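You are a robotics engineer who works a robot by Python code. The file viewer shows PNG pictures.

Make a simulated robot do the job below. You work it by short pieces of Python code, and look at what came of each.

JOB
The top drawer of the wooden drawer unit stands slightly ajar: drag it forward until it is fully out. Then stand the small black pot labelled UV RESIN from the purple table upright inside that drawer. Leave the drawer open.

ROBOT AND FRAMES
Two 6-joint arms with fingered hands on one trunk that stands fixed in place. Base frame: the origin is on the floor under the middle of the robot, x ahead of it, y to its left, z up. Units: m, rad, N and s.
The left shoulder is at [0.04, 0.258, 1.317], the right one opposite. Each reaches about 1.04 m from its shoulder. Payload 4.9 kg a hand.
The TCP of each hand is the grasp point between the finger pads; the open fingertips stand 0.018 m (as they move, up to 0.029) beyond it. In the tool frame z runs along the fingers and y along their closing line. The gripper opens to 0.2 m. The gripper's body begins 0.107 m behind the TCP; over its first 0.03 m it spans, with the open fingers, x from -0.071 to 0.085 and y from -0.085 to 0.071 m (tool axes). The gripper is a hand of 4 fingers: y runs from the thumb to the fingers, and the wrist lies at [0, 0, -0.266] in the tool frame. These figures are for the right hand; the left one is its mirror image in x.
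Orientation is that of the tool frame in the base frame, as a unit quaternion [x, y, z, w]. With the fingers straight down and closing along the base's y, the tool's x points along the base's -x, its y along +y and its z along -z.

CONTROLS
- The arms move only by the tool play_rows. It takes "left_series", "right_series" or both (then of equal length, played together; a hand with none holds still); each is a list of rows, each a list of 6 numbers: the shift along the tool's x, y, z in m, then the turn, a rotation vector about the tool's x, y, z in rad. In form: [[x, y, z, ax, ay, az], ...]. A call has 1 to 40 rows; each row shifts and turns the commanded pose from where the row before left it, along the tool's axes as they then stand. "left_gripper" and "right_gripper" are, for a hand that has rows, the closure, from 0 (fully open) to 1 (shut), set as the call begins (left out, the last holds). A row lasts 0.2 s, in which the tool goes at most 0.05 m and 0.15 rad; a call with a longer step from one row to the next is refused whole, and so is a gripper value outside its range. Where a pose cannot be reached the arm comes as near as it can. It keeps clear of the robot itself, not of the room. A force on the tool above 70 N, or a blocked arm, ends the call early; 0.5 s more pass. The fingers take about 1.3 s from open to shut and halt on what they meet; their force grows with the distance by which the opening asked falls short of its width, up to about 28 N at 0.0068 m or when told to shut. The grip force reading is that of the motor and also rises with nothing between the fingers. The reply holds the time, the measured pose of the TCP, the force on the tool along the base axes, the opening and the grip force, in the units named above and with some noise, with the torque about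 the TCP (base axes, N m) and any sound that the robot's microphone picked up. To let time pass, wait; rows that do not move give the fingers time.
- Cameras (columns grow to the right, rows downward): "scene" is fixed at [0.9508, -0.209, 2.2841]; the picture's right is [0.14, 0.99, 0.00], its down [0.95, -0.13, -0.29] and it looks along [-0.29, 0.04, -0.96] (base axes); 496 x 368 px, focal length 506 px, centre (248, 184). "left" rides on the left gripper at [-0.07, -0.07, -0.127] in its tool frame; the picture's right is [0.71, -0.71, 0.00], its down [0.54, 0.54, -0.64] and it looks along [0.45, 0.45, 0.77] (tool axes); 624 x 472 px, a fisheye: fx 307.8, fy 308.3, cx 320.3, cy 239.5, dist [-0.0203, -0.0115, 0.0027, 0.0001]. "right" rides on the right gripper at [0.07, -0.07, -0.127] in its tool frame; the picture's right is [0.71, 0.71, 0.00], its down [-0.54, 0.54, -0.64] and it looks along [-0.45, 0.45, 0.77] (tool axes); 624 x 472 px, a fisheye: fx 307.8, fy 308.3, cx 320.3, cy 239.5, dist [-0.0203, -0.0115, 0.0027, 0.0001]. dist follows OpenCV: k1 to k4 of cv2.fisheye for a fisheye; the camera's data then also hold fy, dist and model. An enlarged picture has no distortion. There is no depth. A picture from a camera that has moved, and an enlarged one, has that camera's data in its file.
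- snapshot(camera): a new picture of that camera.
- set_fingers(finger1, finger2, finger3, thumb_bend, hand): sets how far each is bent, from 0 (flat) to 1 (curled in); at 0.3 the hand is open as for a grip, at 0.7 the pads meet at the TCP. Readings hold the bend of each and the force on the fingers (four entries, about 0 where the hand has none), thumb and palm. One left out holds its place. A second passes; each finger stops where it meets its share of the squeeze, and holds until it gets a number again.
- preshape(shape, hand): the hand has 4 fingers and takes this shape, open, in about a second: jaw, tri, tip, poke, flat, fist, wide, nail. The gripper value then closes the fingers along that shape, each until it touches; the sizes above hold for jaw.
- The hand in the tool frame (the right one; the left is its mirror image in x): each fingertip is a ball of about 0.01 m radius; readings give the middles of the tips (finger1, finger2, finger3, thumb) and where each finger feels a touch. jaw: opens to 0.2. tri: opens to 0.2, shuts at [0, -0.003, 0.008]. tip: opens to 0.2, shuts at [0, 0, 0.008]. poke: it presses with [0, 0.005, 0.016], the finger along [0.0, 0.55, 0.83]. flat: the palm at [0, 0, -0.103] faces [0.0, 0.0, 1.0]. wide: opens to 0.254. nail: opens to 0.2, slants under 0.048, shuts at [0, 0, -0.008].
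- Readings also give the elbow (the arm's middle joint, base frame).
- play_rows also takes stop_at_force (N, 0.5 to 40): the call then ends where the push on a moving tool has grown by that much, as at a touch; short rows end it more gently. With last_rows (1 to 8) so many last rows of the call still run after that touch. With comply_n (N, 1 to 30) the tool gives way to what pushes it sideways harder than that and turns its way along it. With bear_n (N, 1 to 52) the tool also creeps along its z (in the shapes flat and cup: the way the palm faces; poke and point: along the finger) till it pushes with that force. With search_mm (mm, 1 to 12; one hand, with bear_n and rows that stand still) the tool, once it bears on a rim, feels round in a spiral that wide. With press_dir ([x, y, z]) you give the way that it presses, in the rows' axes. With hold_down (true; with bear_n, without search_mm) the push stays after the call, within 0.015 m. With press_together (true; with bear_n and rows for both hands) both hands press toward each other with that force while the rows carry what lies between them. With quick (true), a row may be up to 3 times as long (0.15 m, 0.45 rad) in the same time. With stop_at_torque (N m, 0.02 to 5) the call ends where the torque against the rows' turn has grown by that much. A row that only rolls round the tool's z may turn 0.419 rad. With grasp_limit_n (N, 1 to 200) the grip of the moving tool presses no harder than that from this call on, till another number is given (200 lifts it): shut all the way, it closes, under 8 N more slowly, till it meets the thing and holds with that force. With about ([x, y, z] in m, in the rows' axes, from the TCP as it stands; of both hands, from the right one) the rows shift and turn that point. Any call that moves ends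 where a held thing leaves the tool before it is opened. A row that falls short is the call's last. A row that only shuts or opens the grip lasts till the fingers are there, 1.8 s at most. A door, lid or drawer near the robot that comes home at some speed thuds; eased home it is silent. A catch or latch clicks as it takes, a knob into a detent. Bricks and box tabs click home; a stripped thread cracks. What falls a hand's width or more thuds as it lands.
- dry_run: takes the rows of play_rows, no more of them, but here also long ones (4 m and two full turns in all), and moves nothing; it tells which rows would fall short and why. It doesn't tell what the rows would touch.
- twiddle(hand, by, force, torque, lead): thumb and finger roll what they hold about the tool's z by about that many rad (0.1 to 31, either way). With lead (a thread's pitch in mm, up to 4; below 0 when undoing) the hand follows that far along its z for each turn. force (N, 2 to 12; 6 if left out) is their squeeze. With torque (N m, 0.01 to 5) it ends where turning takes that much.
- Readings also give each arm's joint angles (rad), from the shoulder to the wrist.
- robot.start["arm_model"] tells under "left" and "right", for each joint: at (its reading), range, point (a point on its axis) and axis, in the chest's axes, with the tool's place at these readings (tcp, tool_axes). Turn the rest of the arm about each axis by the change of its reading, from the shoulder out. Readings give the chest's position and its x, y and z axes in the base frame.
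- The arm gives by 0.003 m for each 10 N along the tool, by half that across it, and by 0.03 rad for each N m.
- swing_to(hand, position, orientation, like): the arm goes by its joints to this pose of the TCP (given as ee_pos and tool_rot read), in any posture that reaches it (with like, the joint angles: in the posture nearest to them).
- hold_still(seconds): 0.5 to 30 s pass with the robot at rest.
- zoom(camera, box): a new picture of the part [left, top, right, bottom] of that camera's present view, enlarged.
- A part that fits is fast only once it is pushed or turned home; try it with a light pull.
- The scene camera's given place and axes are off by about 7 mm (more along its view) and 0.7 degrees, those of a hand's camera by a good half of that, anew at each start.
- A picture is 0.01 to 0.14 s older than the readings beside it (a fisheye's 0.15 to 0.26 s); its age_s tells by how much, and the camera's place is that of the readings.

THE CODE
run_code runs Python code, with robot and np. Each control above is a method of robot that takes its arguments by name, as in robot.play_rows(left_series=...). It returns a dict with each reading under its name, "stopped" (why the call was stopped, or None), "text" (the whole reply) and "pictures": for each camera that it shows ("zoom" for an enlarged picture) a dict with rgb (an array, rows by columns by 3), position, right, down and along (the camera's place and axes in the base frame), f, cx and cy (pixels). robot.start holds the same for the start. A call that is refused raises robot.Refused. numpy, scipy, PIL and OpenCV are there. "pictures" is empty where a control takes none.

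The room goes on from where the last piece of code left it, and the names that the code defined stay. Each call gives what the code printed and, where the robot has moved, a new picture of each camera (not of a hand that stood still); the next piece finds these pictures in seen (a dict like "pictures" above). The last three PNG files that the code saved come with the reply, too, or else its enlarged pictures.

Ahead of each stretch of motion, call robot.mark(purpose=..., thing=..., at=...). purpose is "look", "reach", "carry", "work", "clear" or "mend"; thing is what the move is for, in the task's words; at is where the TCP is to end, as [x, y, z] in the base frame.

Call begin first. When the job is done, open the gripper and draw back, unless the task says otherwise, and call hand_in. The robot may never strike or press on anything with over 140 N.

Request:
begin()

```text
The code runs in /workdir/runs/start0.
time: 0.0
left_ee_pos: [0.7373, 0.2589, 0.8937]
left_tool_rot: [0.0, 1.0, 0.0, 0.0]
left_ft_force: [0.1, 0.9, 0.1]
left_torque: [-0.01, 0.0, -0.02]
left_opening: 0.1998
left_grip_force: 0.0
left_shape: jaw
left_bend: [0.3, 0.3, 0.3, 0.3]
left_finger forces: [0.1, 0.0, 0.0, 0.0, 0.0, 0.0]
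left_fingertips: [[-0.1102, 0.0005, 0.0071], [-0.0006, 0.1102, 0.0077], [0.1104, 0.0004, 0.0076], [-0.0002, -0.1099, 0.0081]]
left_joint angles: [0.852, 0.0, 0.0, 0.962, 0.829, -2.283, 2.4]
left_elbow: [0.3432, 0.2579, 1.0974]
right_ee_pos: [0.4862, -0.5542, 1.0207]
right_tool_rot: [0.262, 0.965, 0.0, 0.0]
right_ft_force: [0.1, 0.6, 0.4]
right_torque: [0.02, 0.01, 0.01]
right_opening: 0.1999
right_grip_force: 0.1
right_shape: jaw
right_bend: [0.3, 0.3, 0.3, 0.3]
right_finger forces: [0.0, 0.0, 0.1, 0.0, 0.0, 0.1]
right_fingertips: [[0.1086, -0.0003, 0.0085], [0.0001, 0.1088, 0.0083], [-0.1085, 0.0005, 0.0076], [-0.0001, -0.1088, 0.0087]]
right_joint angles: [-0.361, 1.981, 0.0, 1.78, -1.62, 1.339, 1.937]
right_elbow: [0.1235, -0.5998, 1.4441]
chest position: [-0.0001, 0.0018, 1.316]
chest axes: [[1.0, 0.0, 0.0], [0.0, 1.0, 0.0], [0.0, 0.0, 1.0]]
at 0 s; pictures: scene, right, left
```

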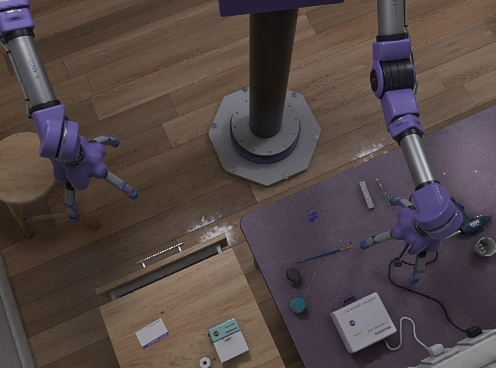

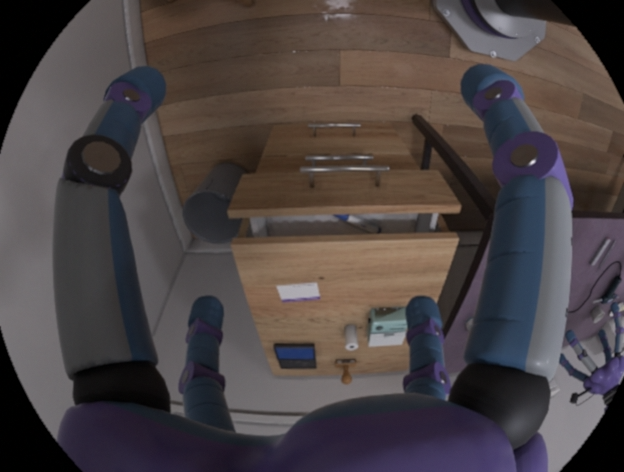

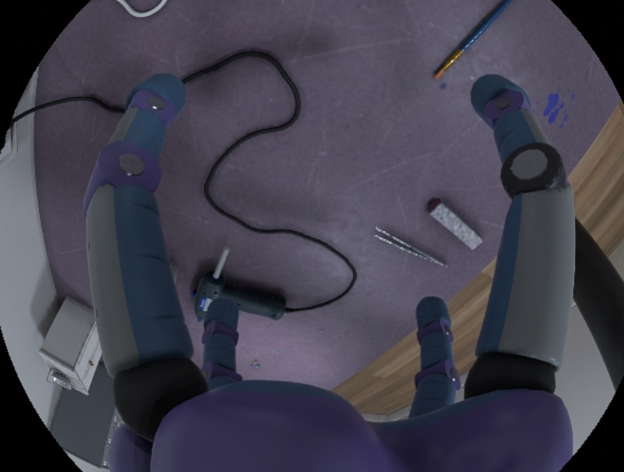

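```python
import numpy as np, cv2
from PIL import Image
print(robot.start.keys())
for k,v in robot.start['pictures'].items():
    print(k,{a:b for a,b in v.items() if a!='rgb'})
print(robot.start['arm_model'])
z=robot.zoom(camera='scene',box=[260,240,360,330])
z2=robot.zoom(camera='scene',box=[85,215,265,350])
z3=robot.zoom(camera='scene',box=[230,100,496,368])
print({a:b for a,b in z['pictures']['zoom'].items() if a!='rgb'}, z['pictures']['zoom']['rgb'].shape)
```

```text
dict_keys(['stopped', 'text', 'time', 'left_ee_pos', 'left_tool_rot', 'left_ft_force', 'left_torque', 'left_opening', 'left_grip_force', 'left_shape', 'left_bend', 'left_finger forces', 'left_fingertips', 'left_joint angles', 'left_elbow', 'right_ee_pos', 'right_tool_rot', 'right_ft_force', 'right_torque', 'right_opening', 'right_grip_force', 'right_shape', 'right_bend', 'right_finger forces', 'right_fingertips', 'right_joint angles', 'right_elbow', 'chest position', 'chest axes', 'pictures', 'arm_model'])
scene {'position': array([ 0.9508, -0.209 ,  2.2841]), 'right': array([0.141, 0.99 , 0.   ]), 'down': array([ 0.9472, -0.1349, -0.291 ]), 'along': array([-0.2881,  0.041 , -0.9567]), 'f': 505.5, 'cx': 248.0, 'cy': 184.0, 'age_s': 0.098}
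right {'position': array([ 0.391 , -0.5797,  1.1468]), 'right': array([-2.509e-01,  9.680e-01, -4.000e-04]), 'down': array([0.7414, 0.1924, 0.6429]), 'along': array([ 0.6225,  0.1609, -0.7659]), 'f': 307.8, 'cx': 320.3, 'cy': 239.5, 'fy': 308.3, 'dist': array([-0.0203, -0.0115,  0.0027,  0.0001]), 'model': 'fisheye', 'age_s': 0.194}
left {'position': array([0.8045, 0.1882, 1.0208]), 'right': array([-7.080e-01, -7.062e-01, -1.000e-04]), 'down': array([-0.5413,  0.5425,  0.6425]), 'along': array([-0.4537,  0.455 , -0.7663]), 'f': 307.8, 'cx': 320.3, 'cy': 239.5, 'fy': 308.3, 'dist': array([-0.0203, -0.0115,  0.0027,  0.0001]), 'model': 'fisheye', 'age_s': 0.188}
{'left': {'at': [0.85102, 0.00017, 0.0, 0.9622, 0.82973, -2.28307, 2.40053], 'range': [[-1.15192, 2.96706], [-0.40143, 2.56563], [0.0, 0.0], [0.03491, 2.51327], [-2.86234, 2.86234], [-2.86234, 2.86234], [-3.00197, 3.00197]], 'point': [[0.04, 0.1816, 0.0], [0.04, 0.2581, 0.0], [0.1242, 0.2581, -0.0738], [0.3422, 0.2581, -0.2214], [0.4737, 0.2581, -0.2226], [0.7363, 0.2582, -0.1577], [0.7363, 0.2582, -0.2127]], 'axis': [[0.0, -1.0, 0.0], [0.6592, 0.0, 0.7519], [0.0, 0.0, 0.0], [0.0001, -1.0, -0.0001], [-0.9708, -0.0001, -0.24], [-0.6388, -0.5847, 0.5001], [-0.0001, 0.0, 1.0]], 'slides': [False, False, False, False, False, False, False], 'tcp': [0.7363, 0.2582, -0.4234], 'tool_axes': [[-1.0, -0.0002, -0.0001], [-0.0002, 1.0, 0.0], [0.0001, 0.0, -1.0]]}, 'right': {'at': [-0.36093, 1.98077, 0.0, 1.78006, -1.61984, 1.33832, 1.93714], 'range': [[-1.15192, 2.96706], [-0.40143, 2.56563], [0.0, 0.0], [0.03491, 2.51327], [-2.86234, 2.86234], [-2.86234, 2.86234], [-3.00197, 3.00197]], 'point': [[0.04, -0.1817, 0.0], [0.04, -0.2581, 0.0], [0.0558, -0.3608, 0.0417], [0.1232, -0.6003, 0.1276], [0.2469, -0.6055, 0.0833], [0.4865,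 -0.554, -0.0311], [0.4865, -0.554, -0.0861]], 'axis': [[0.0, -1.0, 0.0], [-0.9355, 0.0, 0.3532], [0.0, 0.0, 0.0], [0.3239, 0.3987, 0.858], [0.8859, 0.1905, -0.4229], [0.1422, 0.8542, -0.5001], [-0.0001, 0.0001, -1.0]], 'slides': [False, False, False, False, False, False, False], 'tcp': [0.4865, -0.5539, -0.2968], 'tool_axes': [[-0.8621, 0.5067, 0.0001], [0.5067, 0.8622, 0.0001], [-0.0001, 0.0001, -1.0]]}}
{'position': array([ 0.9508, -0.209 ,  2.2841]), 'right': array([0.141, 0.99 , 0.   ]), 'down': array([ 0.9472, -0.1349, -0.291 ]), 'along': array([-0.2881,  0.041 , -0.9567]), 'f': 2067.1, 'cx': -5.5, 'cy': -229.0, 'age_s': 0.098} (368, 496, 3)
at 0 s; pictures: 002_zoom.png, 003_zoom.png, 004_zoom.png
```

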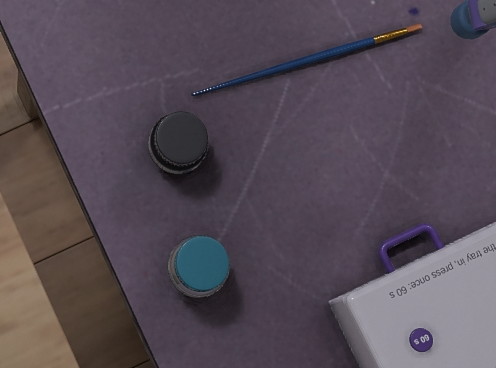

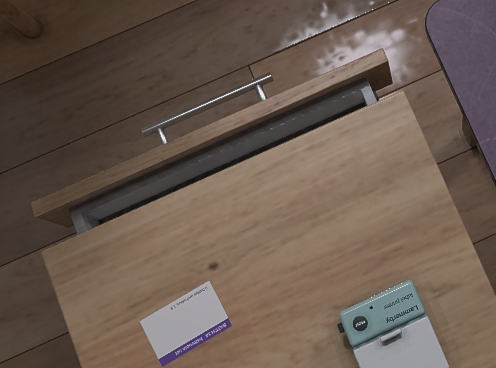

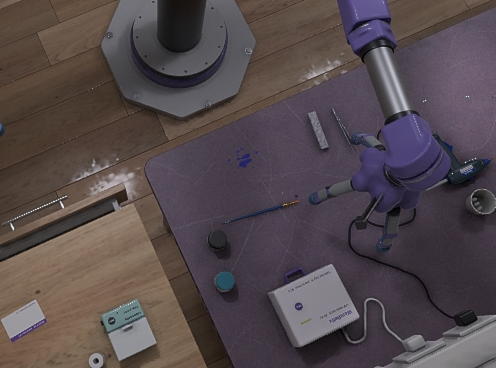

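```python
Z={}
Z['s_drawer']=z2['pictures']['zoom']
Z['s_pot']=z['pictures']['zoom']
Z['r_dr']=robot.zoom(camera='right',box=[210,100,480,290])['pictures']['zoom']
Z['r_h']=robot.zoom(camera='right',box=[285,140,405,230])['pictures']['zoom']
Z['r_tab']=robot.zoom(camera='right',box=[430,230,590,390])['pictures']['zoom']
for k in Z: print(k,{a:b for a,b in Z[k].items() if a!='rgb'}, Z[k]['rgb'].shape)
```

```text
s_drawer {'position': array([ 0.9508, -0.209 ,  2.2841]), 'right': array([0.141, 0.99 , 0.   ]), 'down': array([ 0.9472, -0.1349, -0.291 ]), 'along': array([-0.2881,  0.041 , -0.9567]), 'f': 1378.1, 'cx': 447.0, 'cy': -84.5, 'age_s': 0.098} (368, 496, 3)
s_pot {'position': array([ 0.9508, -0.209 ,  2.2841]), 'right': array([0.141, 0.99 , 0.   ]), 'down': array([ 0.9472, -0.1349, -0.291 ]), 'along': array([-0.2881,  0.041 , -0.9567]), 'f': 2067.1, 'cx': -5.5, 'cy': -229.0, 'age_s': 0.098} (368, 496, 3)
r_dr {'position': array([ 0.391 , -0.5797,  1.1468]), 'right': array([-2.509e-01,  9.680e-01, -4.000e-04]), 'down': array([0.7414, 0.1924, 0.6429]), 'along': array([ 0.6225,  0.1609, -0.7659]), 'f': 600.5, 'cx': 245.0, 'cy': 421.8, 'age_s': 0.194} (624, 624, 3)
r_h {'position': array([ 0.391 , -0.5797,  1.1468]), 'right': array([-2.509e-01,  9.680e-01, -4.000e-04]), 'down': array([0.7414, 0.1924, 0.6429]), 'along': array([ 0.6225,  0.1609, -0.7659]), 'f': 1506.7, 'cx': 180.2, 'cy': 594.9, 'age_s': 0.194} (624, 624, 3)
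r_tab {'position': array([ 0.391 , -0.5797,  1.1468]), 'right': array([-2.509e-01,  9.680e-01, -4.000e-04]), 'down': array([0.7414, 0.1924, 0.6429]), 'along': array([ 0.6225,  0.1609, -0.7659]), 'f': 567.3, 'cx': -212.1, 'cy': 91.5, 'age_s': 0.194} (624, 624, 3)
at 0 s; pictures: 005_zoom.png, 006_zoom.png, 007_zoom.png
```

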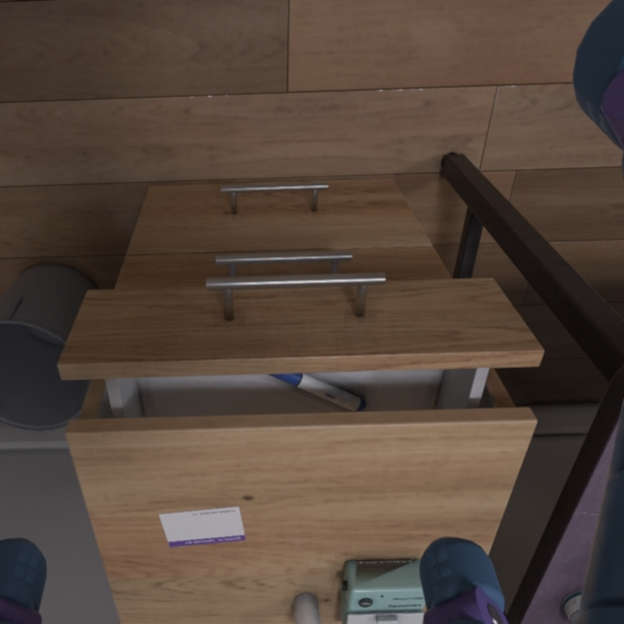

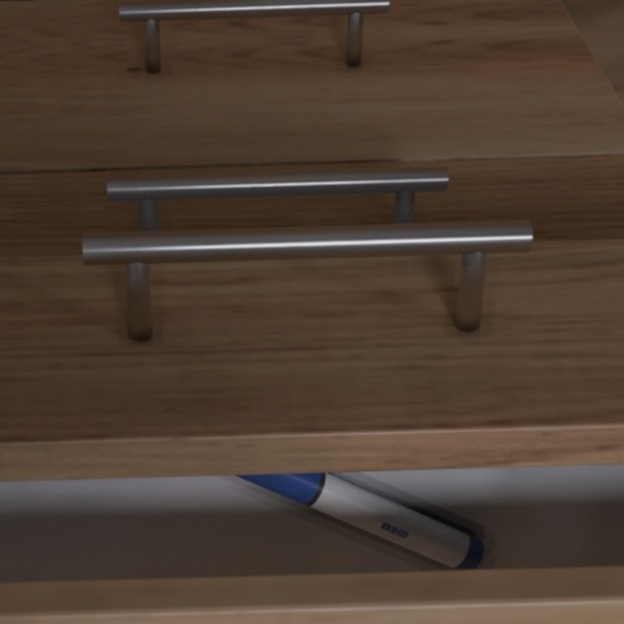

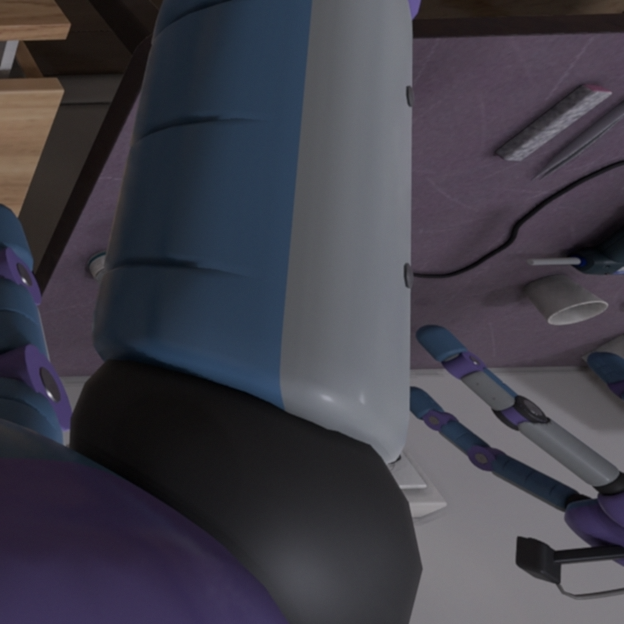

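```python
from scipy.spatial.transform import Rotation as Rot
def ray(c,u,v):
    x=(u-c['cx'])/c['f']; y=(v-c['cy'])/c.get('fy',c['f'])
    if c.get('model')=='fisheye':
        p=cv2.fisheye.undistortPoints(np.array([[[x,y]]],float),np.eye(3),np.array(c['dist'],float))[0,0]
        x,y=p
    d=x*np.array(c['right'])+y*np.array(c['down'])+np.array(c['along'])
    return np.array(c['position'],float),d/np.linalg.norm(d)
def tri(*rs):
    A=np.zeros((3,3));b=np.zeros(3)
    for o,d in rs:
        M=np.eye(3)-np.outer(d,d);A+=M;b+=M@o
    p=np.linalg.solve(A,b)
    return p,[float(np.linalg.norm(np.cross(p-o,d))) for o,d in rs]
def onz(r,z):
    o,d=r;return o+d*(z-o[2])/d[2]
def proj(c,P):
    q=np.array(P,float)-np.array(c['position']);x,y,zz=q@np.array(c['right']),q@np.array(c['down']),q@np.array(c['along'])
    if c.get('model')=='fisheye':
        r=np.hypot(x,y);th=np.arctan2(r,zz);k=c['dist']
        td=th*(1+k[0]*th**2+k[1]*th**4+k[2]*th**6+k[3]*th**8)
        return np.array([c['cx']+c['f']*td*x/r,c['cy']+c['fy']*td*y/r])
    return np.array([c['cx']+c['f']*x/zz,c['cy']+c['f']*y/zz])
np.set_printoptions(precision=4,suppress=True)
S=Z['s_drawer'];Rr=Z['r_dr'];H=Z['r_h']
pts={'hL':(ray(S,142.5,133),ray(H,83,249)),'hR':(ray(S,271.5,77),ray(H,533,235)),
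'postL':(ray(S,165,142),ray(H,140,335)),'postR':(ray(S,263.5,99),ray(H,468,325)),
'frontL_out':(ray(S,31,203),ray(Rr,58,365)),'frontR_out':(ray(S,383,49),ray(Rr,543,351)),
'frontL_in':(ray(S,35,217),ray(Rr,61,380)),'frontR_in':(ray(S,388,62),ray(Rr,540,366)),
'topL':(ray(S,42,251),ray(Rr,66,433)),'topR':(ray(S,404,91),ray(Rr,536,421)),
'knot':(ray(S,213,266),ray(Rr,248,497))}
for k,(a,b) in pts.items(): print(k,*tri(a,b))
Z['s_h']=robot.zoom(camera='scene',box=[125,225,205,285])['pictures']['zoom']
Z['s_pot2']=robot.zoom(camera='scene',box=[255,255,335,320])['pictures']['zoom']
Z['s_l']=robot.zoom(camera='scene',box=[0,100,200,300])['pictures']['zoom']
```

```text
hL [ 0.6675 -0.5449  0.6054] [0.00281694695680495, 0.0028169469568047386]
hR [ 0.6195 -0.3792  0.6047] [0.0010448887009419446, 0.0010448887009417774]
postL [ 0.6862 -0.5158  0.6274] [0.003946031141312004, 0.0039460311413121296]
postR [ 0.6511 -0.3928  0.6247] [0.0029367858435141656, 0.002936785843514168]
frontL_out [ 0.7419 -0.6635  0.6849] [0.004828272727642651, 0.004828272727642925]
frontR_out [ 0.6194 -0.2376  0.68  ] [0.0011807449760566644, 0.001180744976056824]
frontL_in [ 0.7584 -0.6597  0.6853] [0.004817739692247014, 0.004817739692247137]
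frontR_in [ 0.6351 -0.2329  0.6814] [0.0023708342727727727, 0.0023708342727728256]
topL [ 0.7998 -0.6466  0.7118] [0.004709739712097277, 0.004709739712097173]
topR [ 0.6777 -0.2197  0.7077] [0.0006978667783798021, 0.000697866778379747]
knot [ 0.8431 -0.4573  0.7119] [0.0021954902761137634, 0.0021954902761136784]
at 0 s; pictures: 008_zoom.png, 009_zoom.png, 010_zoom.png
```

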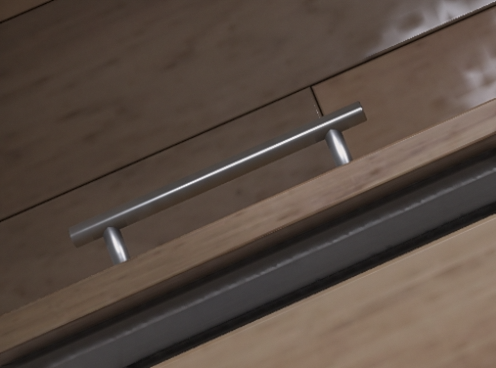

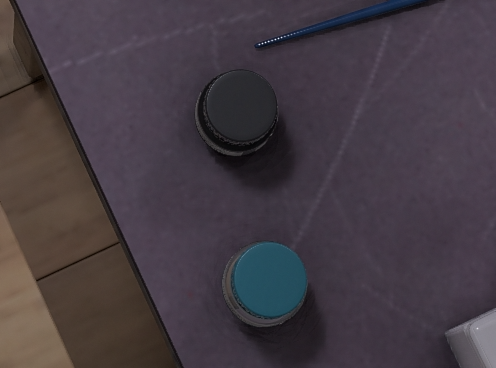

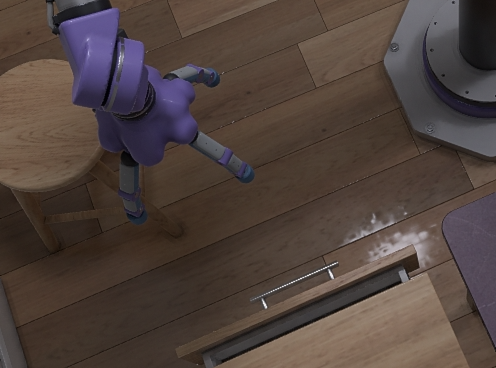

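```python
Z['l_br']=robot.zoom(camera='left',box=[400,0,600,150])['pictures']['zoom']
Z['l_file']=robot.zoom(camera='left',box=[360,170,500,290])['pictures']['zoom']
Z['s_file']=robot.zoom(camera='scene',box=[290,170,410,262])['pictures']['zoom']
```

```text
at 0 s; pictures: 011_zoom.png, 012_zoom.png, 013_zoom.png
```

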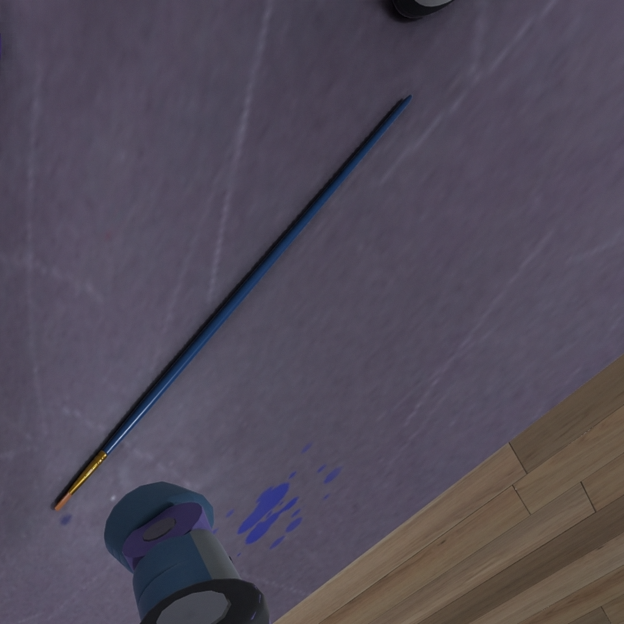

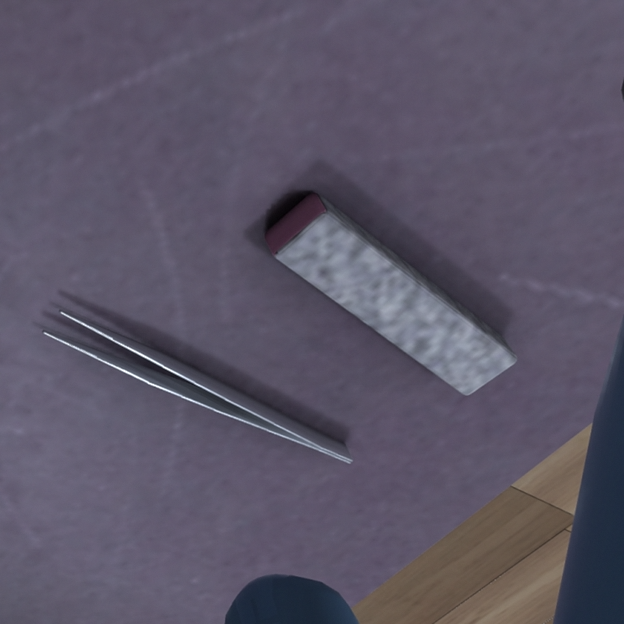

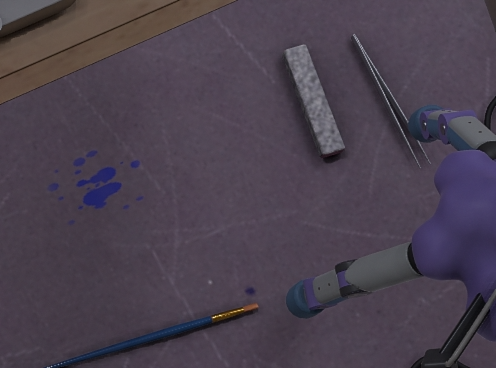

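```python
print('dot',*tri(ray(Z['l_br'],66,519),ray(Z['s_file'],250,291)))
print('ferrule',*tri(ray(Z['l_br'],104,455),ray(Z['s_file'],212,319)))
print('brush end',*tri(ray(Z['l_br'],409,97),ray(Z['s_pot2'],256,46)))
print('spot',*tri(ray(Z['l_br'],333,475),ray(Z['s_file'],80,162)))
print('tweez',*tri(ray(Z['l_file'],352,461),ray(Z['s_file'],354,35)))
for b in ([400,0,624,224],[430,0,624,100]):
    try:
        c=robot.zoom(camera='left',box=b)['pictures']['zoom']; Z['l_%d'%b[0]]=c
        print({a:v for a,v in c.items() if a!='rgb'})
    except Exception as e: print(e)
```

```text
dot [0.7144 0.1411 0.7776] [0.010707402793739542, 0.010707402793739263]
ferrule [0.7281 0.109  0.7705] [0.01207311913303474, 0.01207311913303465]
brush end [ 0.7463 -0.032   0.7535] [0.011638561672284059, 0.011638561672284185]
spot [0.6098 0.0239 0.7771] [0.003240109071224094, 0.003240109071224067]
tweez [0.5412 0.2507 0.7938] [0.00016093895807752233, 0.00016093895807742735]
{'position': array([0.8045, 0.1882, 1.0208]), 'right': array([-0.708 , -0.7062, -0.0001]), 'down': array([-0.5413,  0.5425,  0.6425]), 'along': array([-0.4537,  0.455 , -0.7663]), 'f': 298.1, 'cx': -15.5, 'cy': 639.2, 'age_s': 0.188}
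{'position': array([0.8045, 0.1882, 1.0208]), 'right': array([-0.708 , -0.7062, -0.0001]), 'down': array([-0.5413,  0.5425,  0.6425]), 'along': array([-0.4537,  0.455 , -0.7663]), 'f': 358.9, 'cx': -146.0, 'cy': 769.6, 'age_s': 0.188}
at 0 s; pictures: 014_zoom.png, 015_zoom.png
```

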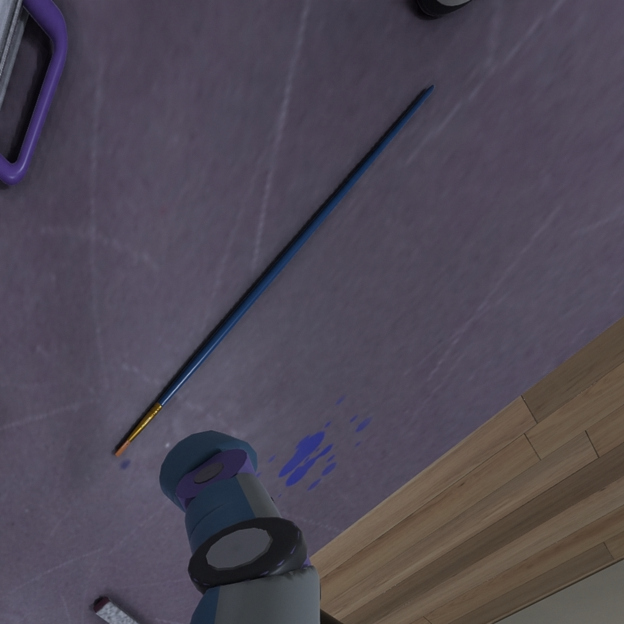

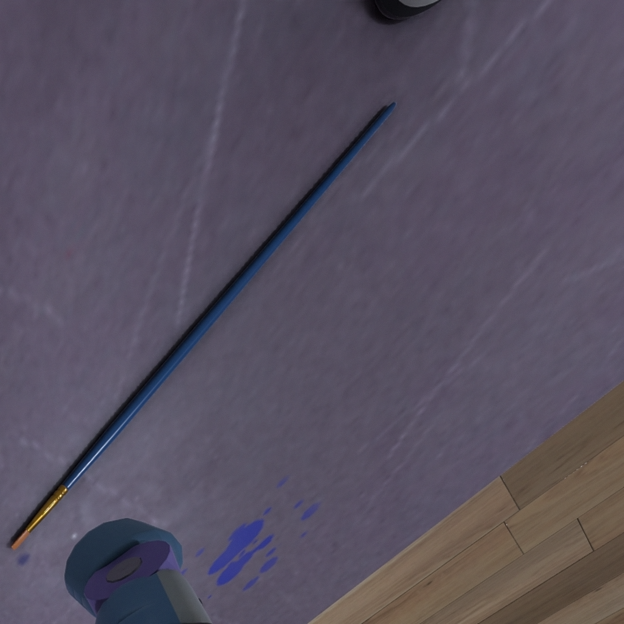

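```python
st=robot.start
def pose(r,h): return np.array(r[h+'_ee_pos']),Rot.from_quat(r[h+'_tool_rot'])
from PIL import ImageDraw
def tipsw(r,h):
    p,R=pose(r,h); return [p+R.apply(t) for t in r[h+'_fingertips']]
Z['s_rh']=robot.zoom(camera='scene',box=[40,125,160,230])['pictures']['zoom']
Z['s_lh']=robot.zoom(camera='scene',box=[350,185,470,290])['pictures']['zoom']
Z['s_base']=robot.zoom(camera='scene',box=[195,80,335,190])['pictures']['zoom']
def show(c,pts,name,scale=2,lines=[]):
    im=Image.fromarray(c['rgb']).resize((c['rgb'].shape[1]*scale,c['rgb'].shape[0]*scale),Image.BICUBIC);d=ImageDraw.Draw(im)
    for P in pts:
        u,v=proj(c,P)*scale; d.line([u-5,v,u+5,v],fill=(255,0,0));d.line([u,v-5,u,v+5],fill=(255,0,0))
    for L in lines:
        d.line([tuple(proj(c,P)*scale) for P in L],fill=(0,255,0))
    im.save(name)
show(Z['s_rh'],tipsw(st,'right'),'a.png');show(Z['s_lh'],tipsw(st,'left'),'b.png');show(Z['s_base'],[[0,0,0],[0,0,0.02]],'c.png')
for h,k in (('right','s_rh'),('left','s_lh')):
    print([proj(Z[k],P)*2 for P in tipsw(st,h)],Z[k]['f'])
```

```text
[array([582.8411, 103.1959]), array([713.192 , 456.2254]), array([318.4169, 610.5361]), array([198.7293, 248.8917])] 1771.8
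[array([508.7867, 621.0503]), array([711.2319, 309.8527]), array([381.8174,  83.0482]), array([173.1915, 385.5108])] 1771.8
at 0 s; pictures: a.png, b.png, c.png
```

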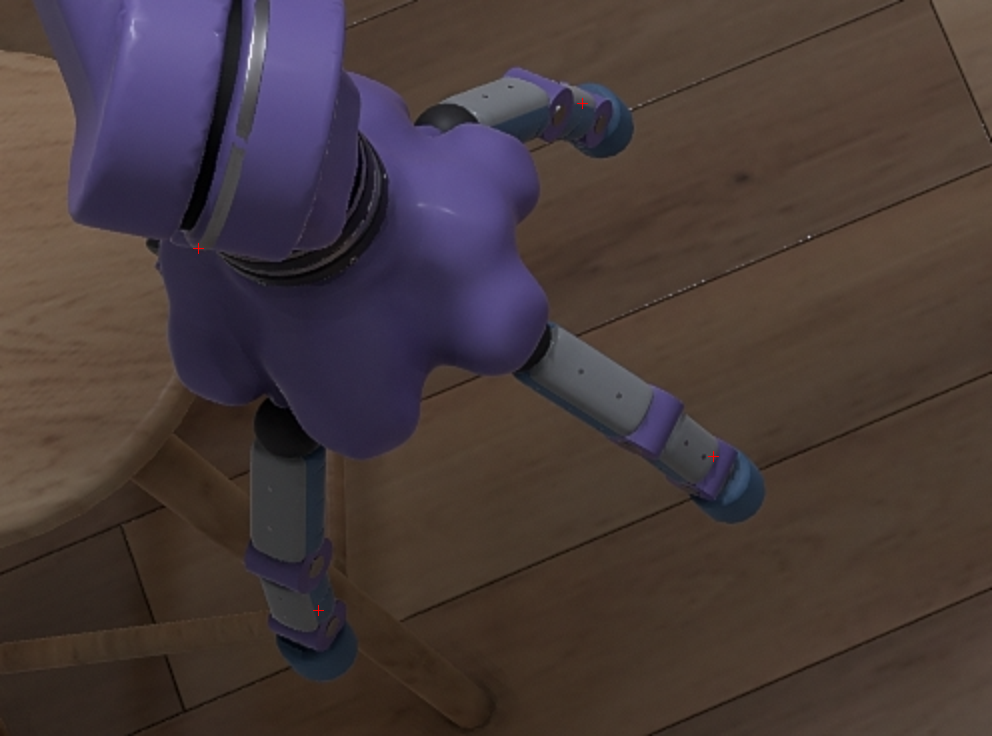

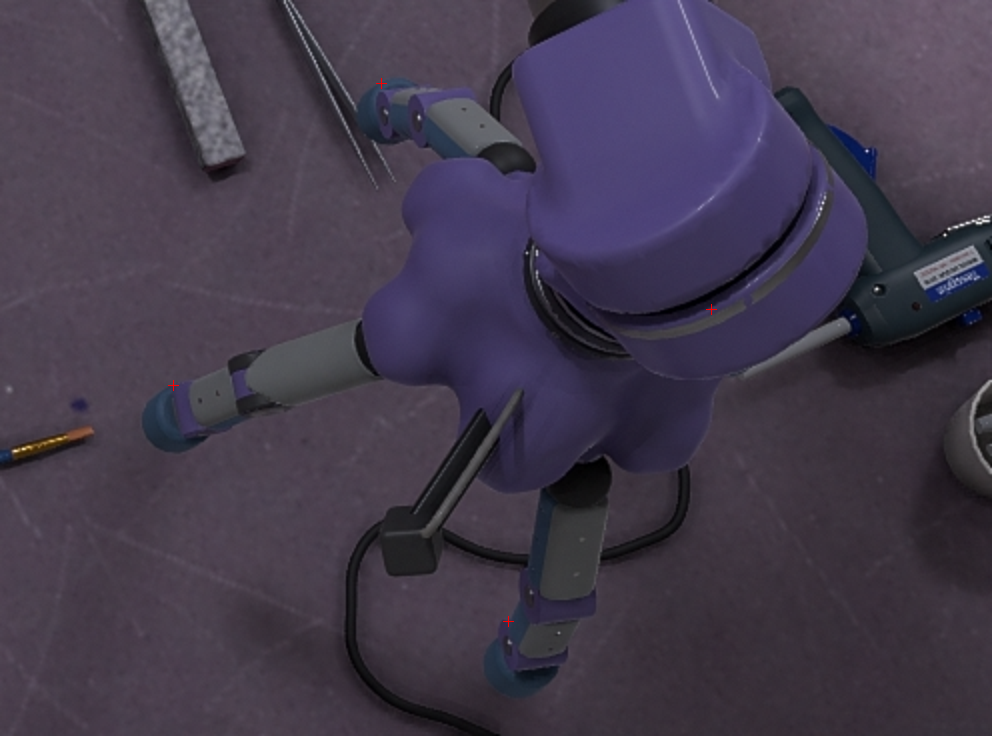

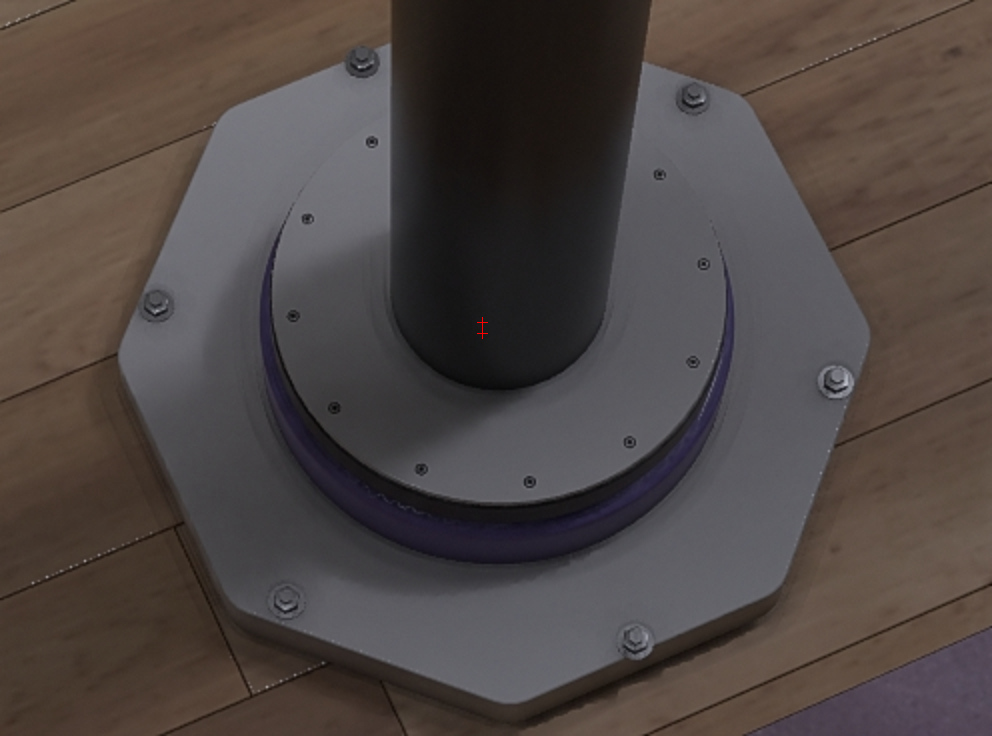

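```python
from scipy.optimize import least_squares
tr=tipsw(st,'right');tl=tipsw(st,'left')
obs=[('s_rh',tr[0],(598,120)),('s_rh',tr[1],(729,487)),('s_rh',tr[2],(317,643)),('s_lh',tl[0],(521,662)),('s_lh',tl[2],(392,112)),('s_lh',tl[3],(178,419)),('s_base',[0,0,0.04],(495.5,341.5))]
def corr(c,x):
    c=dict(c);R=Rot.from_rotvec(x[:3]);c['position']=np.array(c['position'])+x[3:6]
    for k in('right','down','along'):c[k]=R.apply(c[k])
    return c
def res(x):
    r=[]
    for k,P,uv in obs: r+=list((proj(corr(Z[k],x),P)*2-uv)/6)
    return np.r_[r,x[:3]/0.012,x[3:]/0.008]
xs=least_squares(res,np.zeros(6)).x;print(xs,res(xs))
C=lambda k:corr(Z[k],xs)
print('dot',*tri(ray(Z['l_br'],66,519),ray(C('s_file'),250,291)))
print('ferrule',*tri(ray(Z['l_br'],104,455),ray(C('s_file'),212,319)))
print('brush end',*tri(ray(Z['l_br'],409,97),ray(C('s_pot2'),256,46)))
print('spot',*tri(ray(Z['l_br'],333,475),ray(C('s_file'),80,162)))
print('tweez',*tri(ray(Z['l_file'],352,461),ray(C('s_file'),354,35)))
S=C('s_drawer')
pts={'hL':(ray(C('s_h'),73,237),ray(H,83,249)),'hR':(ray(C('s_h'),363,111),ray(H,533,235)),
'postL':(ray(S,165,142),ray(H,140,329)),'postR':(ray(S,263.5,99),ray(H,468,320)),
'frontL_out':(ray(S,31,203),ray(Rr,58,365)),'frontR_out':(ray(S,383,49),ray(Rr,543,351)),
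'frontL_in':(ray(S,35,217),ray(Rr,61,380)),'frontR_in':(ray(S,388,62),ray(Rr,540,366)),
'topL':(ray(S,42,251),ray(Rr,66,433)),'topR':(ray(S,404,91),ray(Rr,536,421)),
'knot':(ray(S,213,266),ray(Rr,248,497))}
P0={}
for k,(a,b) in pts.items(): P0[k]=tri(a,b)[0];print(k,*tri(a,b))
print('stool foot',onz(ray(C('s_rh'),468/2,705/2),0))
for zz in (0.45,0.6,0.7):print(zz,[onz(ray(C('s_l'),*uv),zz) for uv in ((45,60),(112,125),(40,192))])
```

```text
[ 0.      0.0077  0.0045 -0.0018 -0.0002 -0.0017] [-0.8167  1.5757 -1.2692 -0.6244  1.4042 -1.1282 -0.2047 -0.6458  0.1822
  0.8931  0.8742  0.1666 -0.3271 -0.2964  0.0041  0.6416  0.3746 -0.226
 -0.0267 -0.2089]
dot [0.7014 0.1407 0.7588] [0.004851890180995721, 0.004851890180995793]
ferrule [0.7175 0.1075 0.7585] [0.005522322529231847, 0.005522322529231762]
brush end [ 0.7385 -0.0339  0.7509] [0.004666627932825769, 0.00466662793282582]
spot [0.5981 0.0205 0.7693] [0.008734581546237265, 0.008734581546237234]
tweez [0.5202 0.2552 0.7756] [0.0006180003632369425, 0.0006180003632369246]
hL [ 0.6576 -0.5442  0.6232] [0.004751884993638959, 0.004751884993639263]
hR [ 0.6106 -0.3819  0.6206] [0.002840461746181692, 0.00284046174618173]
postL [ 0.6757 -0.5164  0.6402] [0.00557383268227799, 0.005573832682278091]
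postR [ 0.6413 -0.3955  0.6371] [0.005912964659175429, 0.00591296465917559]
frontL_out [ 0.7317 -0.6609  0.6983] [0.004885896630312502, 0.004885896630312407]
frontR_out [ 0.6111 -0.2421  0.691 ] [0.0034068619669543345, 0.003406861966954358]
frontL_in [ 0.7479 -0.6572  0.6983] [0.004947168484446537, 0.004947168484446685]
frontR_in [ 0.6265 -0.2374  0.6921] [0.0021921380670951026, 0.00219213806709498]
topL [ 0.789  -0.6444  0.7231] [0.004979297591151025, 0.004979297591151302]
topR [ 0.6686 -0.2241  0.7174] [0.0037040972995237204, 0.0037040972995238527]
knot [ 0.8318 -0.4582  0.7218] [0.004242790884725602, 0.004242790884725716]
stool foot [ 0.3451 -0.8362  0.    ]
0.45 [array([ 0.0519, -0.973 ,  0.45  ]), array([ 0.2191, -0.8354,  0.45  ]), array([ 0.3444, -0.9848,  0.45  ])]
0.6 [array([ 0.1254, -0.9105,  0.6   ]), array([ 0.2788, -0.7841,  0.6   ]), array([ 0.3939, -0.9213,  0.6   ])]
0.7 [array([ 0.1743, -0.8688,  0.7   ]), array([ 0.3186, -0.7499,  0.7   ]), array([ 0.4269, -0.879 ,  0.7   ])]
at 0 s; pictures: none, as the robot has not moved
```

```python
from scipy.spatial.transform import Slerp
yaw=np.deg2rad(16.0)
din=np.array([np.cos(yaw),np.sin(yaw),0]); dlat=np.array([-np.sin(yaw),np.cos(yaw),0]); up=np.array([0,0,1.])
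def R_handle(tilt,roll):
    t=np.deg2rad(tilt)
    zt=din*np.cos(t)-up*np.sin(t); yt=din*np.sin(t)+up*np.cos(t); xt=np.cross(yt,zt)
    return Rot.from_matrix(np.c_[xt,yt,zt])*Rot.from_rotvec([0,0,np.deg2rad(roll)])
def rows_from(p0,R0,poses):
    rows=[];p,R=np.array(p0),R0
    for q,Q in poses:
        rows.append([float(v) for v in np.r_[R.inv().apply(np.array(q)-p),(R.inv()*Q).as_rotvec()]]);p,R=np.array(q),Q
    return rows
p0,R0=pose(st,'right')
hc=np.array([0.637,-0.463,0.615])
for tilt in (15,20,25,30):
  for roll in (-45,0,135):
    Rg=R_handle(tilt,roll)
    zt=Rg.apply([0,0,1])
    rows=rows_from(p0,R0,[(hc-0.11*zt,Rg),(hc,Rg),(hc-0.15*din,Rg),(hc-0.3*din,Rg),(hc-0.42*din,Rg)])
    try:
        r=robot.dry_run(right_series=rows);print(tilt,roll,round((R0.inv()*Rg).magnitude(),2),r['text'])
    except Exception as e: print(tilt,roll,e)
```

```text
15 -45 1.31 right hand would fall short: row 1, 2, 3, 4, 5 (row 1: the arm can't take that pose from this posture; short by 0.348 m and 1.187 rad; another posture of the arm reaches the last pose)
right fingertips at the last pose, as now bent (base frame): [[0.201, -0.507, 0.538], [0.239, -0.497, 0.687], [0.281, -0.645, 0.687], [0.243, -0.656, 0.537]]
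15 0 1.49 right hand would fall short: row 1, 2 (row 1: the arm can't take that pose from this posture; short by 0.341 m and 1.309 rad; another posture of the arm reaches the last pose)
right fingertips at the last pose, as now bent (base frame): [[0.211, -0.471, 0.612], [0.268, -0.568, 0.718], [0.271, -0.681, 0.612], [0.214, -0.584, 0.506]]
15 135 3.12 right hand would fall short: row 1, 2, 3, 4, 5 (row 1: joint 1 at its end (1 is at the shoulder); short by 0.228 m and 1.833 rad; another posture of the arm reaches the last pose)
right fingertips at the last pose, as now bent (base frame): [[0.281, -0.645, 0.687], [0.243, -0.656, 0.538], [0.201, -0.507, 0.538], [0.239, -0.496, 0.687]]
20 -45 1.22 right hand would fall short: row 1, 2 (row 1: the arm can't take that pose from this posture; short by 0.334 m and 1.082 rad; another posture of the arm reaches the last pose)
right fingertips at the last pose, as now bent (base frame): [[0.194, -0.509, 0.539], [0.245, -0.495, 0.684], [0.287, -0.643, 0.684], [0.236, -0.658, 0.538]]
20 0 1.41 right hand would fall short: row 1, 2 (row 1: the arm can't take that pose from this posture; short by 0.329 m and 1.239 rad; another posture of the arm reaches the last pose)
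right fingertips at the last pose, as now bent (base frame): [[0.211, -0.471, 0.612], [0.277, -0.566, 0.714], [0.271, -0.681, 0.612], [0.204, -0.586, 0.508]]
20 135 3.12 right hand would fall short: row 1, 2, 3, 4, 5 (row 1: joint 1 at its end (1 is at the shoulder); short by 0.211 m and 1.745 rad; another posture of the arm reaches the last pose)
right fingertips at the last pose, as now bent (base frame): [[0.287, -0.643, 0.684], [0.236, -0.658, 0.539], [0.194, -0.509, 0.539], [0.245, -0.494, 0.685]]
25 -45 1.13 right hand would fall short: row 1, 2 (row 1: the arm can't take that pose from this posture; short by 0.322 m and 0.995 rad; another posture of the arm reaches the last pose)
right fingertips at the last pose, as now bent (base frame): [[0.188, -0.511, 0.541], [0.251, -0.493, 0.681], [0.293, -0.641, 0.681], [0.23, -0.66, 0.54]]
25 0 1.34 right hand would fall short: row 1 (row 1: the arm can't take that pose from this posture; short by 0.306 m and 1.134 rad; another posture of the arm reaches the last pose)
right fingertips at the last pose, as now bent (base frame): [[0.211, -0.471, 0.611], [0.285, -0.564, 0.71], [0.27, -0.681, 0.611], [0.196, -0.589, 0.511]]
25 135 3.12 right hand would fall short: row 1, 2, 3, 4, 5 (row 1: joint 1 at its end (1 is at the shoulder); short by 0.194 m and 1.623 rad; another posture of the arm reaches the last pose)
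right fingertips at the last pose, as now bent (base frame): [[0.293, -0.641, 0.681], [0.23, -0.659, 0.541], [0.188, -0.511, 0.541], [0.251, -0.492, 0.681]]
30 -45 1.05 right hand would fall short: row 1, 2 (row 1: the arm can't take that pose from this posture; short by 0.304 m and 0.89 rad; another posture of the arm reaches the last pose)
right fingertips at the last pose, as now bent (base frame): [[0.182, -0.513, 0.544], [0.256, -0.492, 0.677], [0.299, -0.64, 0.677], [0.224, -0.662, 0.543]]
30 0 1.27 right hand would fall short: row 1 (row 1: the arm can't take that pose from this posture; short by 0.297 m and 1.047 rad; another posture of the arm reaches the last pose)
right fingertips at the last pose, as now bent (base frame): [[0.21, -0.471, 0.61], [0.293, -0.561, 0.705], [0.27, -0.681, 0.61], [0.187, -0.591, 0.515]]
30 135 3.12 right hand would fall short: row 1, 2, 3, 4, 5 (row 1: joint 1 at its end (1 is at the shoulder); short by 0.176 m and 1.501 rad; another posture of the arm reaches the last pose)
right fingertips at the last pose, as now bent (base frame): [[0.299, -0.64, 0.677], [0.224, -0.661, 0.544], [0.182, -0.513, 0.544], [0.256, -0.491, 0.678]]
at 0 s; pictures: scene
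```

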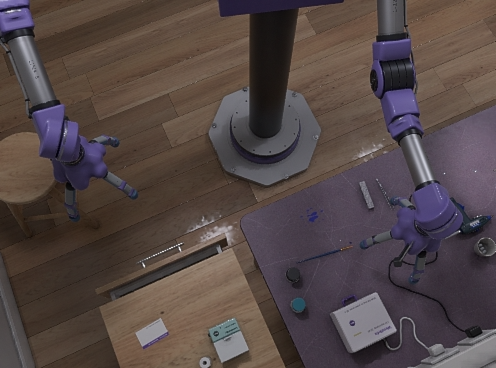

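```python
AM=st['arm_model'];chest=np.array([0,0,1.317])
def fk(h,q,full=False):
    m=AM[h];R=np.eye(3);t=np.zeros(3);Ps=[];As=[]
    for i in range(7):
        a=np.array(m['axis'][i]);p=np.array(m['point'][i])
        Ps.append(R@p+t+chest);As.append(R@a)
        if np.linalg.norm(a)<.1: continue
        Ri=Rot.from_rotvec(a/np.linalg.norm(a)*(q[i]-m['at'][i])).as_matrix()
        t=t+R@(p-Ri@p);R=R@Ri
    P=R@np.array(m['tcp'])+t+chest;Rt=R@np.array(m['tool_axes']).T
    return (P,Rt,Ps,As) if full else (P,Rt)
idx=[0,1,3,4,5,6]
def ik(h,P,Rg,q0,it=60,lim=True):
    q=np.array(q0,float);rg=np.array(AM[h]['range']);Rg=Rg.as_matrix()
    for _ in range(it):
        p,R,Ps,As=fk(h,q,True)
        e=np.r_[P-p,0.3*Rot.from_matrix(Rg@R.T).as_rotvec()]
        if np.linalg.norm(e)<2e-5:break
        J=np.array([np.r_[np.cross(As[i],p-Ps[i]),0.3*As[i]] for i in idx]).T
        dq=J.T@np.linalg.solve(J@J.T+1e-5*np.eye(6),e)
        s=np.abs(dq).max()
        if s>0.3:dq*=0.3/s
        q[idx]+=dq
        if lim:q=np.clip(q,rg[:,0],rg[:,1])
    return q,np.linalg.norm(e)
def allik(h,P,Rg,n=30):
    rg=np.array(AM[h]['range']);rs=np.random.RandomState(0);S=[]
    for _ in range(n):
        q,e=ik(h,P,Rg,rs.uniform(rg[:,0],rg[:,1]),it=40)
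        if e<1e-3 and not any(np.abs(q-s).max()<0.05 for s in S):S.append(q)
    return S
qs=np.array(st['right_joint angles'])
print(fk('right',qs))
print('start',[ (q.round(2),fk('right',q,True)[2][3].round(2)) for q in allik('right',p0,R0)])
for tilt in (25,35):
  for roll in (-45,0,45,135):
    Rg=R_handle(tilt,roll)
    print(tilt,roll)
    for q in allik('right',hc,Rg,20): print('   ',q.round(2),fk('right',q,True)[2][3].round(2))
```

```text
(array([ 0.4864, -0.554 ,  1.0202]), array([[-0.862 ,  0.5068, -0.0007],
       [ 0.5068,  0.8621, -0.0002],
       [ 0.0005, -0.0004, -1.    ]]))
start [(array([ 0.22,  1.16,  0.  ,  1.78,  2.11, -2.38,  0.06]), array([ 0.1 , -0.6 ,  1.18])), (array([-0.36,  1.98,  0.  ,  1.78,  2.27, -1.34, -0.45]), array([ 0.12, -0.6 ,  1.44])), (array([-0.36,  1.98,  0.  ,  1.78, -1.62,  1.34,  1.93]), array([ 0.12, -0.6 ,  1.44]))]
25 -45
    [ 0.16  0.4   0.    0.72 -1.11  0.68  0.13] [ 0.13 -0.4   0.98]
    [ 0.16  0.4   0.    0.72  2.38 -0.68 -2.66] [ 0.13 -0.4   0.98]
25 0
    [ 0.16  0.4   0.    0.72  2.38 -0.68 -1.87] [ 0.13 -0.4   0.98]
    [ 0.16  0.4   0.    0.72 -1.11  0.68  0.92] [ 0.13 -0.4   0.98]
25 45
    [ 0.16  0.4   0.    0.72  2.38 -0.68 -1.09] [ 0.13 -0.4   0.98]
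    [ 0.16  0.4   0.    0.72 -1.11  0.68  1.7 ] [ 0.13 -0.4   0.98]
25 135
    [ 0.16  0.4   0.    0.72  2.38 -0.68  0.48] [ 0.13 -0.4   0.98]
35 -45
    [ 0.11  0.42  0.    0.9   1.82 -0.58 -2.14] [ 0.11 -0.41  0.98]
    [ 0.11  0.42  0.    0.9  -1.61  0.58  0.71] [ 0.11 -0.41  0.98]
35 0
    [ 0.11  0.42  0.    0.9   1.82 -0.58 -1.35] [ 0.11 -0.41  0.98]
    [ 0.11  0.42  0.    0.9  -1.61  0.58  1.49] [ 0.11 -0.41  0.98]
35 45
    [ 0.11  0.42  0.    0.9   1.82 -0.58 -0.57] [ 0.11 -0.41  0.98]
35 135
    [ 0.11  0.42  0.    0.9   1.82 -0.58  1.  ] [ 0.11 -0.41  0.98]
    [ 0.11  0.42  0.    0.9  -1.62  0.58 -2.43] [ 0.11 -0.41  0.98]
at 0 s; pictures: none, as the robot has not moved
```

```python
Rg=R_handle(25,-45);zt=Rg.apply([0,0,1])
pre=hc-0.10*zt
qg,e=ik('right',hc,Rg,[0.16,0.4,0,0.72,-1.11,0.68,0.13])
qpre,e=ik('right',pre,Rg,qg);print('pre',pre,qpre,e)
q=qg
for s in np.arange(0,0.5,0.05):
    q,e=ik('right',hc-s*din,Rg,q);print(round(s,2),q.round(2),round(e,4),fk('right',q,True)[2][3].round(2))
tips=np.array(st['right_fingertips'])
print('swing')
for s in np.linspace(0,1,11):
    q=qs+(qpre-qs)*s;p,R=fk('right',q);T=p+tips@R.T
    print(round(s,1),p.round(3),'max inward',((T-hc)@din).max().round(3),'min z',T[:,2].min().round(3),'min y',T[:,1].min().round(3))
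for zz in (0.79,0.80,0.81):
    print('pot top',onz(ray(C('s_pot2'),241,104),zz),'teal',onz(ray(C('s_pot2'),271,279),zz))
print(C('s_pot2')['f'])
```

```text
pre [ 0.5499 -0.488   0.6573] [-0.2034  0.5531  0.      1.1545 -0.9624  0.5555  0.2849] 1.4535861753114163e-07
0.0 [ 0.16  0.4   0.    0.72 -1.11  0.68  0.13] 0.0 [ 0.13 -0.4   0.98]
0.05 [ 0.01  0.45  0.    0.86 -1.03  0.67  0.14] 0.0 [ 0.08 -0.42  0.98]
0.1 [-0.12  0.5   0.    0.96 -0.92  0.66  0.09] 0.0 [ 0.03 -0.44  0.99]
0.15 [-0.24  0.54  0.    1.03 -0.79  0.68  0.01] 0.0 [-0.01 -0.45  1.  ]
0.2 [-0.35  0.58  0.    1.07 -0.65  0.71 -0.09] 0.0 [-0.04 -0.46  1.01]
0.25 [-0.45  0.62  0.    1.1  -0.53  0.76 -0.19] 0.0 [-0.06 -0.48  1.03]
0.3 [-0.55  0.65  0.    1.1  -0.44  0.83 -0.3 ] 0.0 [-0.09 -0.48  1.05]
0.35 [-0.62  0.67  0.    1.08 -0.37  0.92 -0.39] 0.0 [-0.1  -0.49  1.06]
0.4 [-0.68  0.68  0.    1.03 -0.34  1.02 -0.47] 0.0 [-0.12 -0.49  1.07]
0.45 [-0.73  0.68  0.    0.97 -0.34  1.14 -0.54] 0.0 [-0.13 -0.49  1.08]
swing
0.0 [ 0.486 -0.554  1.02 ] max inward -0.091 min z 1.012 min y -0.648
0.1 [ 0.504 -0.553  0.996] max inward -0.072 min z 0.968 min y -0.648
0.2 [ 0.52  -0.554  0.972] max inward -0.052 min z 0.927 min y -0.646
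0.3 [ 0.535 -0.556  0.947] max inward -0.038 min z 0.888 min y -0.644
0.4 [ 0.548 -0.558  0.919] max inward -0.028 min z 0.851 min y -0.642
0.5 [ 0.558 -0.56   0.887] max inward -0.025 min z 0.813 min y -0.64
0.6 [ 0.564 -0.56   0.85 ] max inward -0.026 min z 0.774 min y -0.638
0.7 [ 0.566 -0.555  0.808] max inward -0.031 min z 0.731 min y -0.632
0.8 [ 0.564 -0.543  0.761] max inward -0.039 min z 0.685 min y -0.621
0.9 [ 0.559 -0.521  0.711] max inward -0.046 min z 0.635 min y -0.6
1.0 [ 0.55  -0.488  0.657] max inward -0.051 min z 0.584 min y -0.569
pot top [ 0.777  -0.0517  0.79  ] teal [ 0.8662 -0.051   0.79  ]
pot top [ 0.7781 -0.0527  0.8   ] teal [ 0.8668 -0.0521  0.8   ]
pot top [ 0.7793 -0.0538  0.81  ] teal [ 0.8673 -0.0531  0.81  ]
2862.1
at 0 s; pictures: none, as the robot has not moved
```

```python
robot.mark(purpose='reach',thing='handle of the top drawer',at=[float(v) for v in hc])
r=robot.swing_to(hand='right',position=[float(v) for v in pre],orientation=[float(v) for v in Rg.as_quat()],like=[float(v) for v in qpre])
print(r['text'])
```

```text
time: 5.1
left_ee_pos: [0.7373, 0.2588, 0.8937]
left_tool_rot: [0.0, 1.0, 0.0, 0.0]
left_ft_force: [0.6, -0.2, -0.2]
left_torque: [0.0, 0.0, -0.01]
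left_opening: 0.1998
left_grip_force: 0.0
left_shape: jaw
left_bend: [0.3, 0.3, 0.3, 0.3]
left_finger forces: [0.1, 0.0, 0.1, 0.0, 0.0, 0.0]
left_fingertips: [[-0.1102, 0.0005, 0.0071], [-0.0006, 0.1102, 0.0077], [0.1104, 0.0004, 0.0076], [-0.0002, -0.1099, 0.0081]]
left_joint angles: [0.852, 0.0, 0.0, 0.962, 0.829, -2.283, 2.4]
left_elbow: [0.3432, 0.2579, 1.0974]
right_ee_pos: [0.5482, -0.4879, 0.6571]
right_tool_rot: [0.209, 0.816, 0.273, 0.464]
right_ft_force: [-0.5, 0.8, -1.6]
right_torque: [-0.04, -0.03, 0.04]
right_opening: 0.1999
right_grip_force: 0.1
right_shape: jaw
right_bend: [0.3, 0.3, 0.3, 0.3]
right_finger forces: [0.0, 0.0, 0.1, 0.0, 0.0, 0.0]
right_fingertips: [[0.1086, -0.0003, 0.0085], [0.0001, 0.1088, 0.0083], [-0.1085, 0.0005, 0.0076], [-0.0001, -0.1088, 0.0087]]
right_joint angles: [-0.202, 0.552, 0.0, 1.154, -0.956, 0.559, 0.272]
right_elbow: [0.0094, -0.4548, 0.999]
chest position: [-0.0001, 0.0018, 1.316]
chest axes: [[1.0, 0.0, 0.0], [0.0, 1.0, 0.0], [0.0, 0.0, 1.0]]
at 5 s; pictures: scene, right
```

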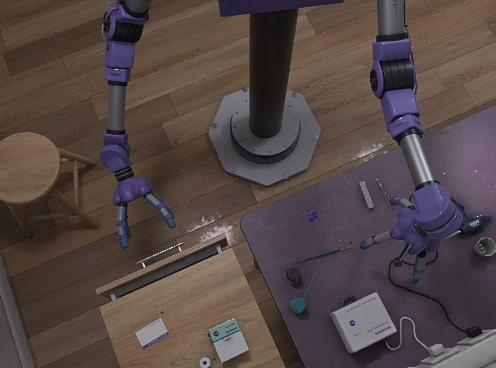

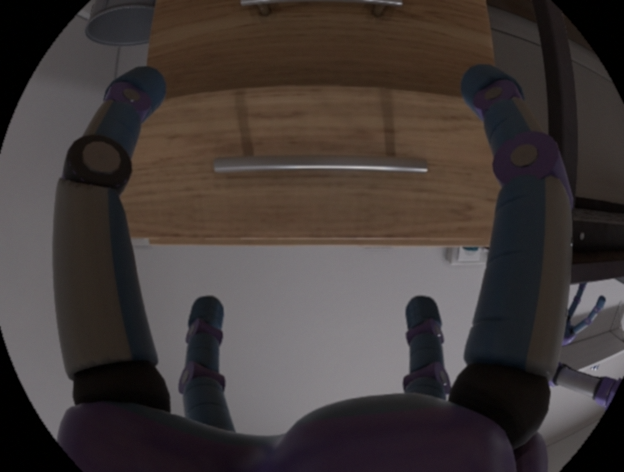

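```python
r1=r
Z['r2_h']=robot.zoom(camera='right',box=[200,70,440,260])['pictures']['zoom']
Z['r2_w']=robot.zoom(camera='right',box=[100,20,540,400])['pictures']['zoom']
Z['s2_h']=robot.zoom(camera='scene',box=[100,195,200,275])['pictures']['zoom']
F2=seen['right'];F1=st['pictures']['right']
print({a:v for a,v in Z['r2_h'].items() if a!='rgb'})
show(Z['s2_h'],tipsw(r1,'right'),'a.png');show(F2,tipsw(r1,'right'),'b.png');show(Z['r2_h'],[hc],'c.png')
print([proj(F2,P)*2 for P in tipsw(r1,'right')]);print([proj(Z['s2_h'],P)*2 for P in tipsw(r1,'right')])
```

```text
{'position': array([ 0.4002, -0.532 ,  0.6211]), 'right': array([-0.2789,  0.9604, -0.0041]), 'down': array([-0.253 , -0.0693,  0.965 ]), 'along': array([0.9264, 0.2702, 0.2622]), 'f': 664.4, 'cx': 312.7, 'cy': 508.5, 'age_s': 0.214}
[array([972.1801, 179.2237]), array([851.1491, 608.6851]), array([435.3068, 610.3099]), array([315.2415, 177.3411])]
[array([669.911, 164.037]), array([680.5071, 233.4426]), array([259.0047, 413.207 ]), array([285.5093, 329.7359])]
at 5 s; pictures: a.png, b.png, c.png
```

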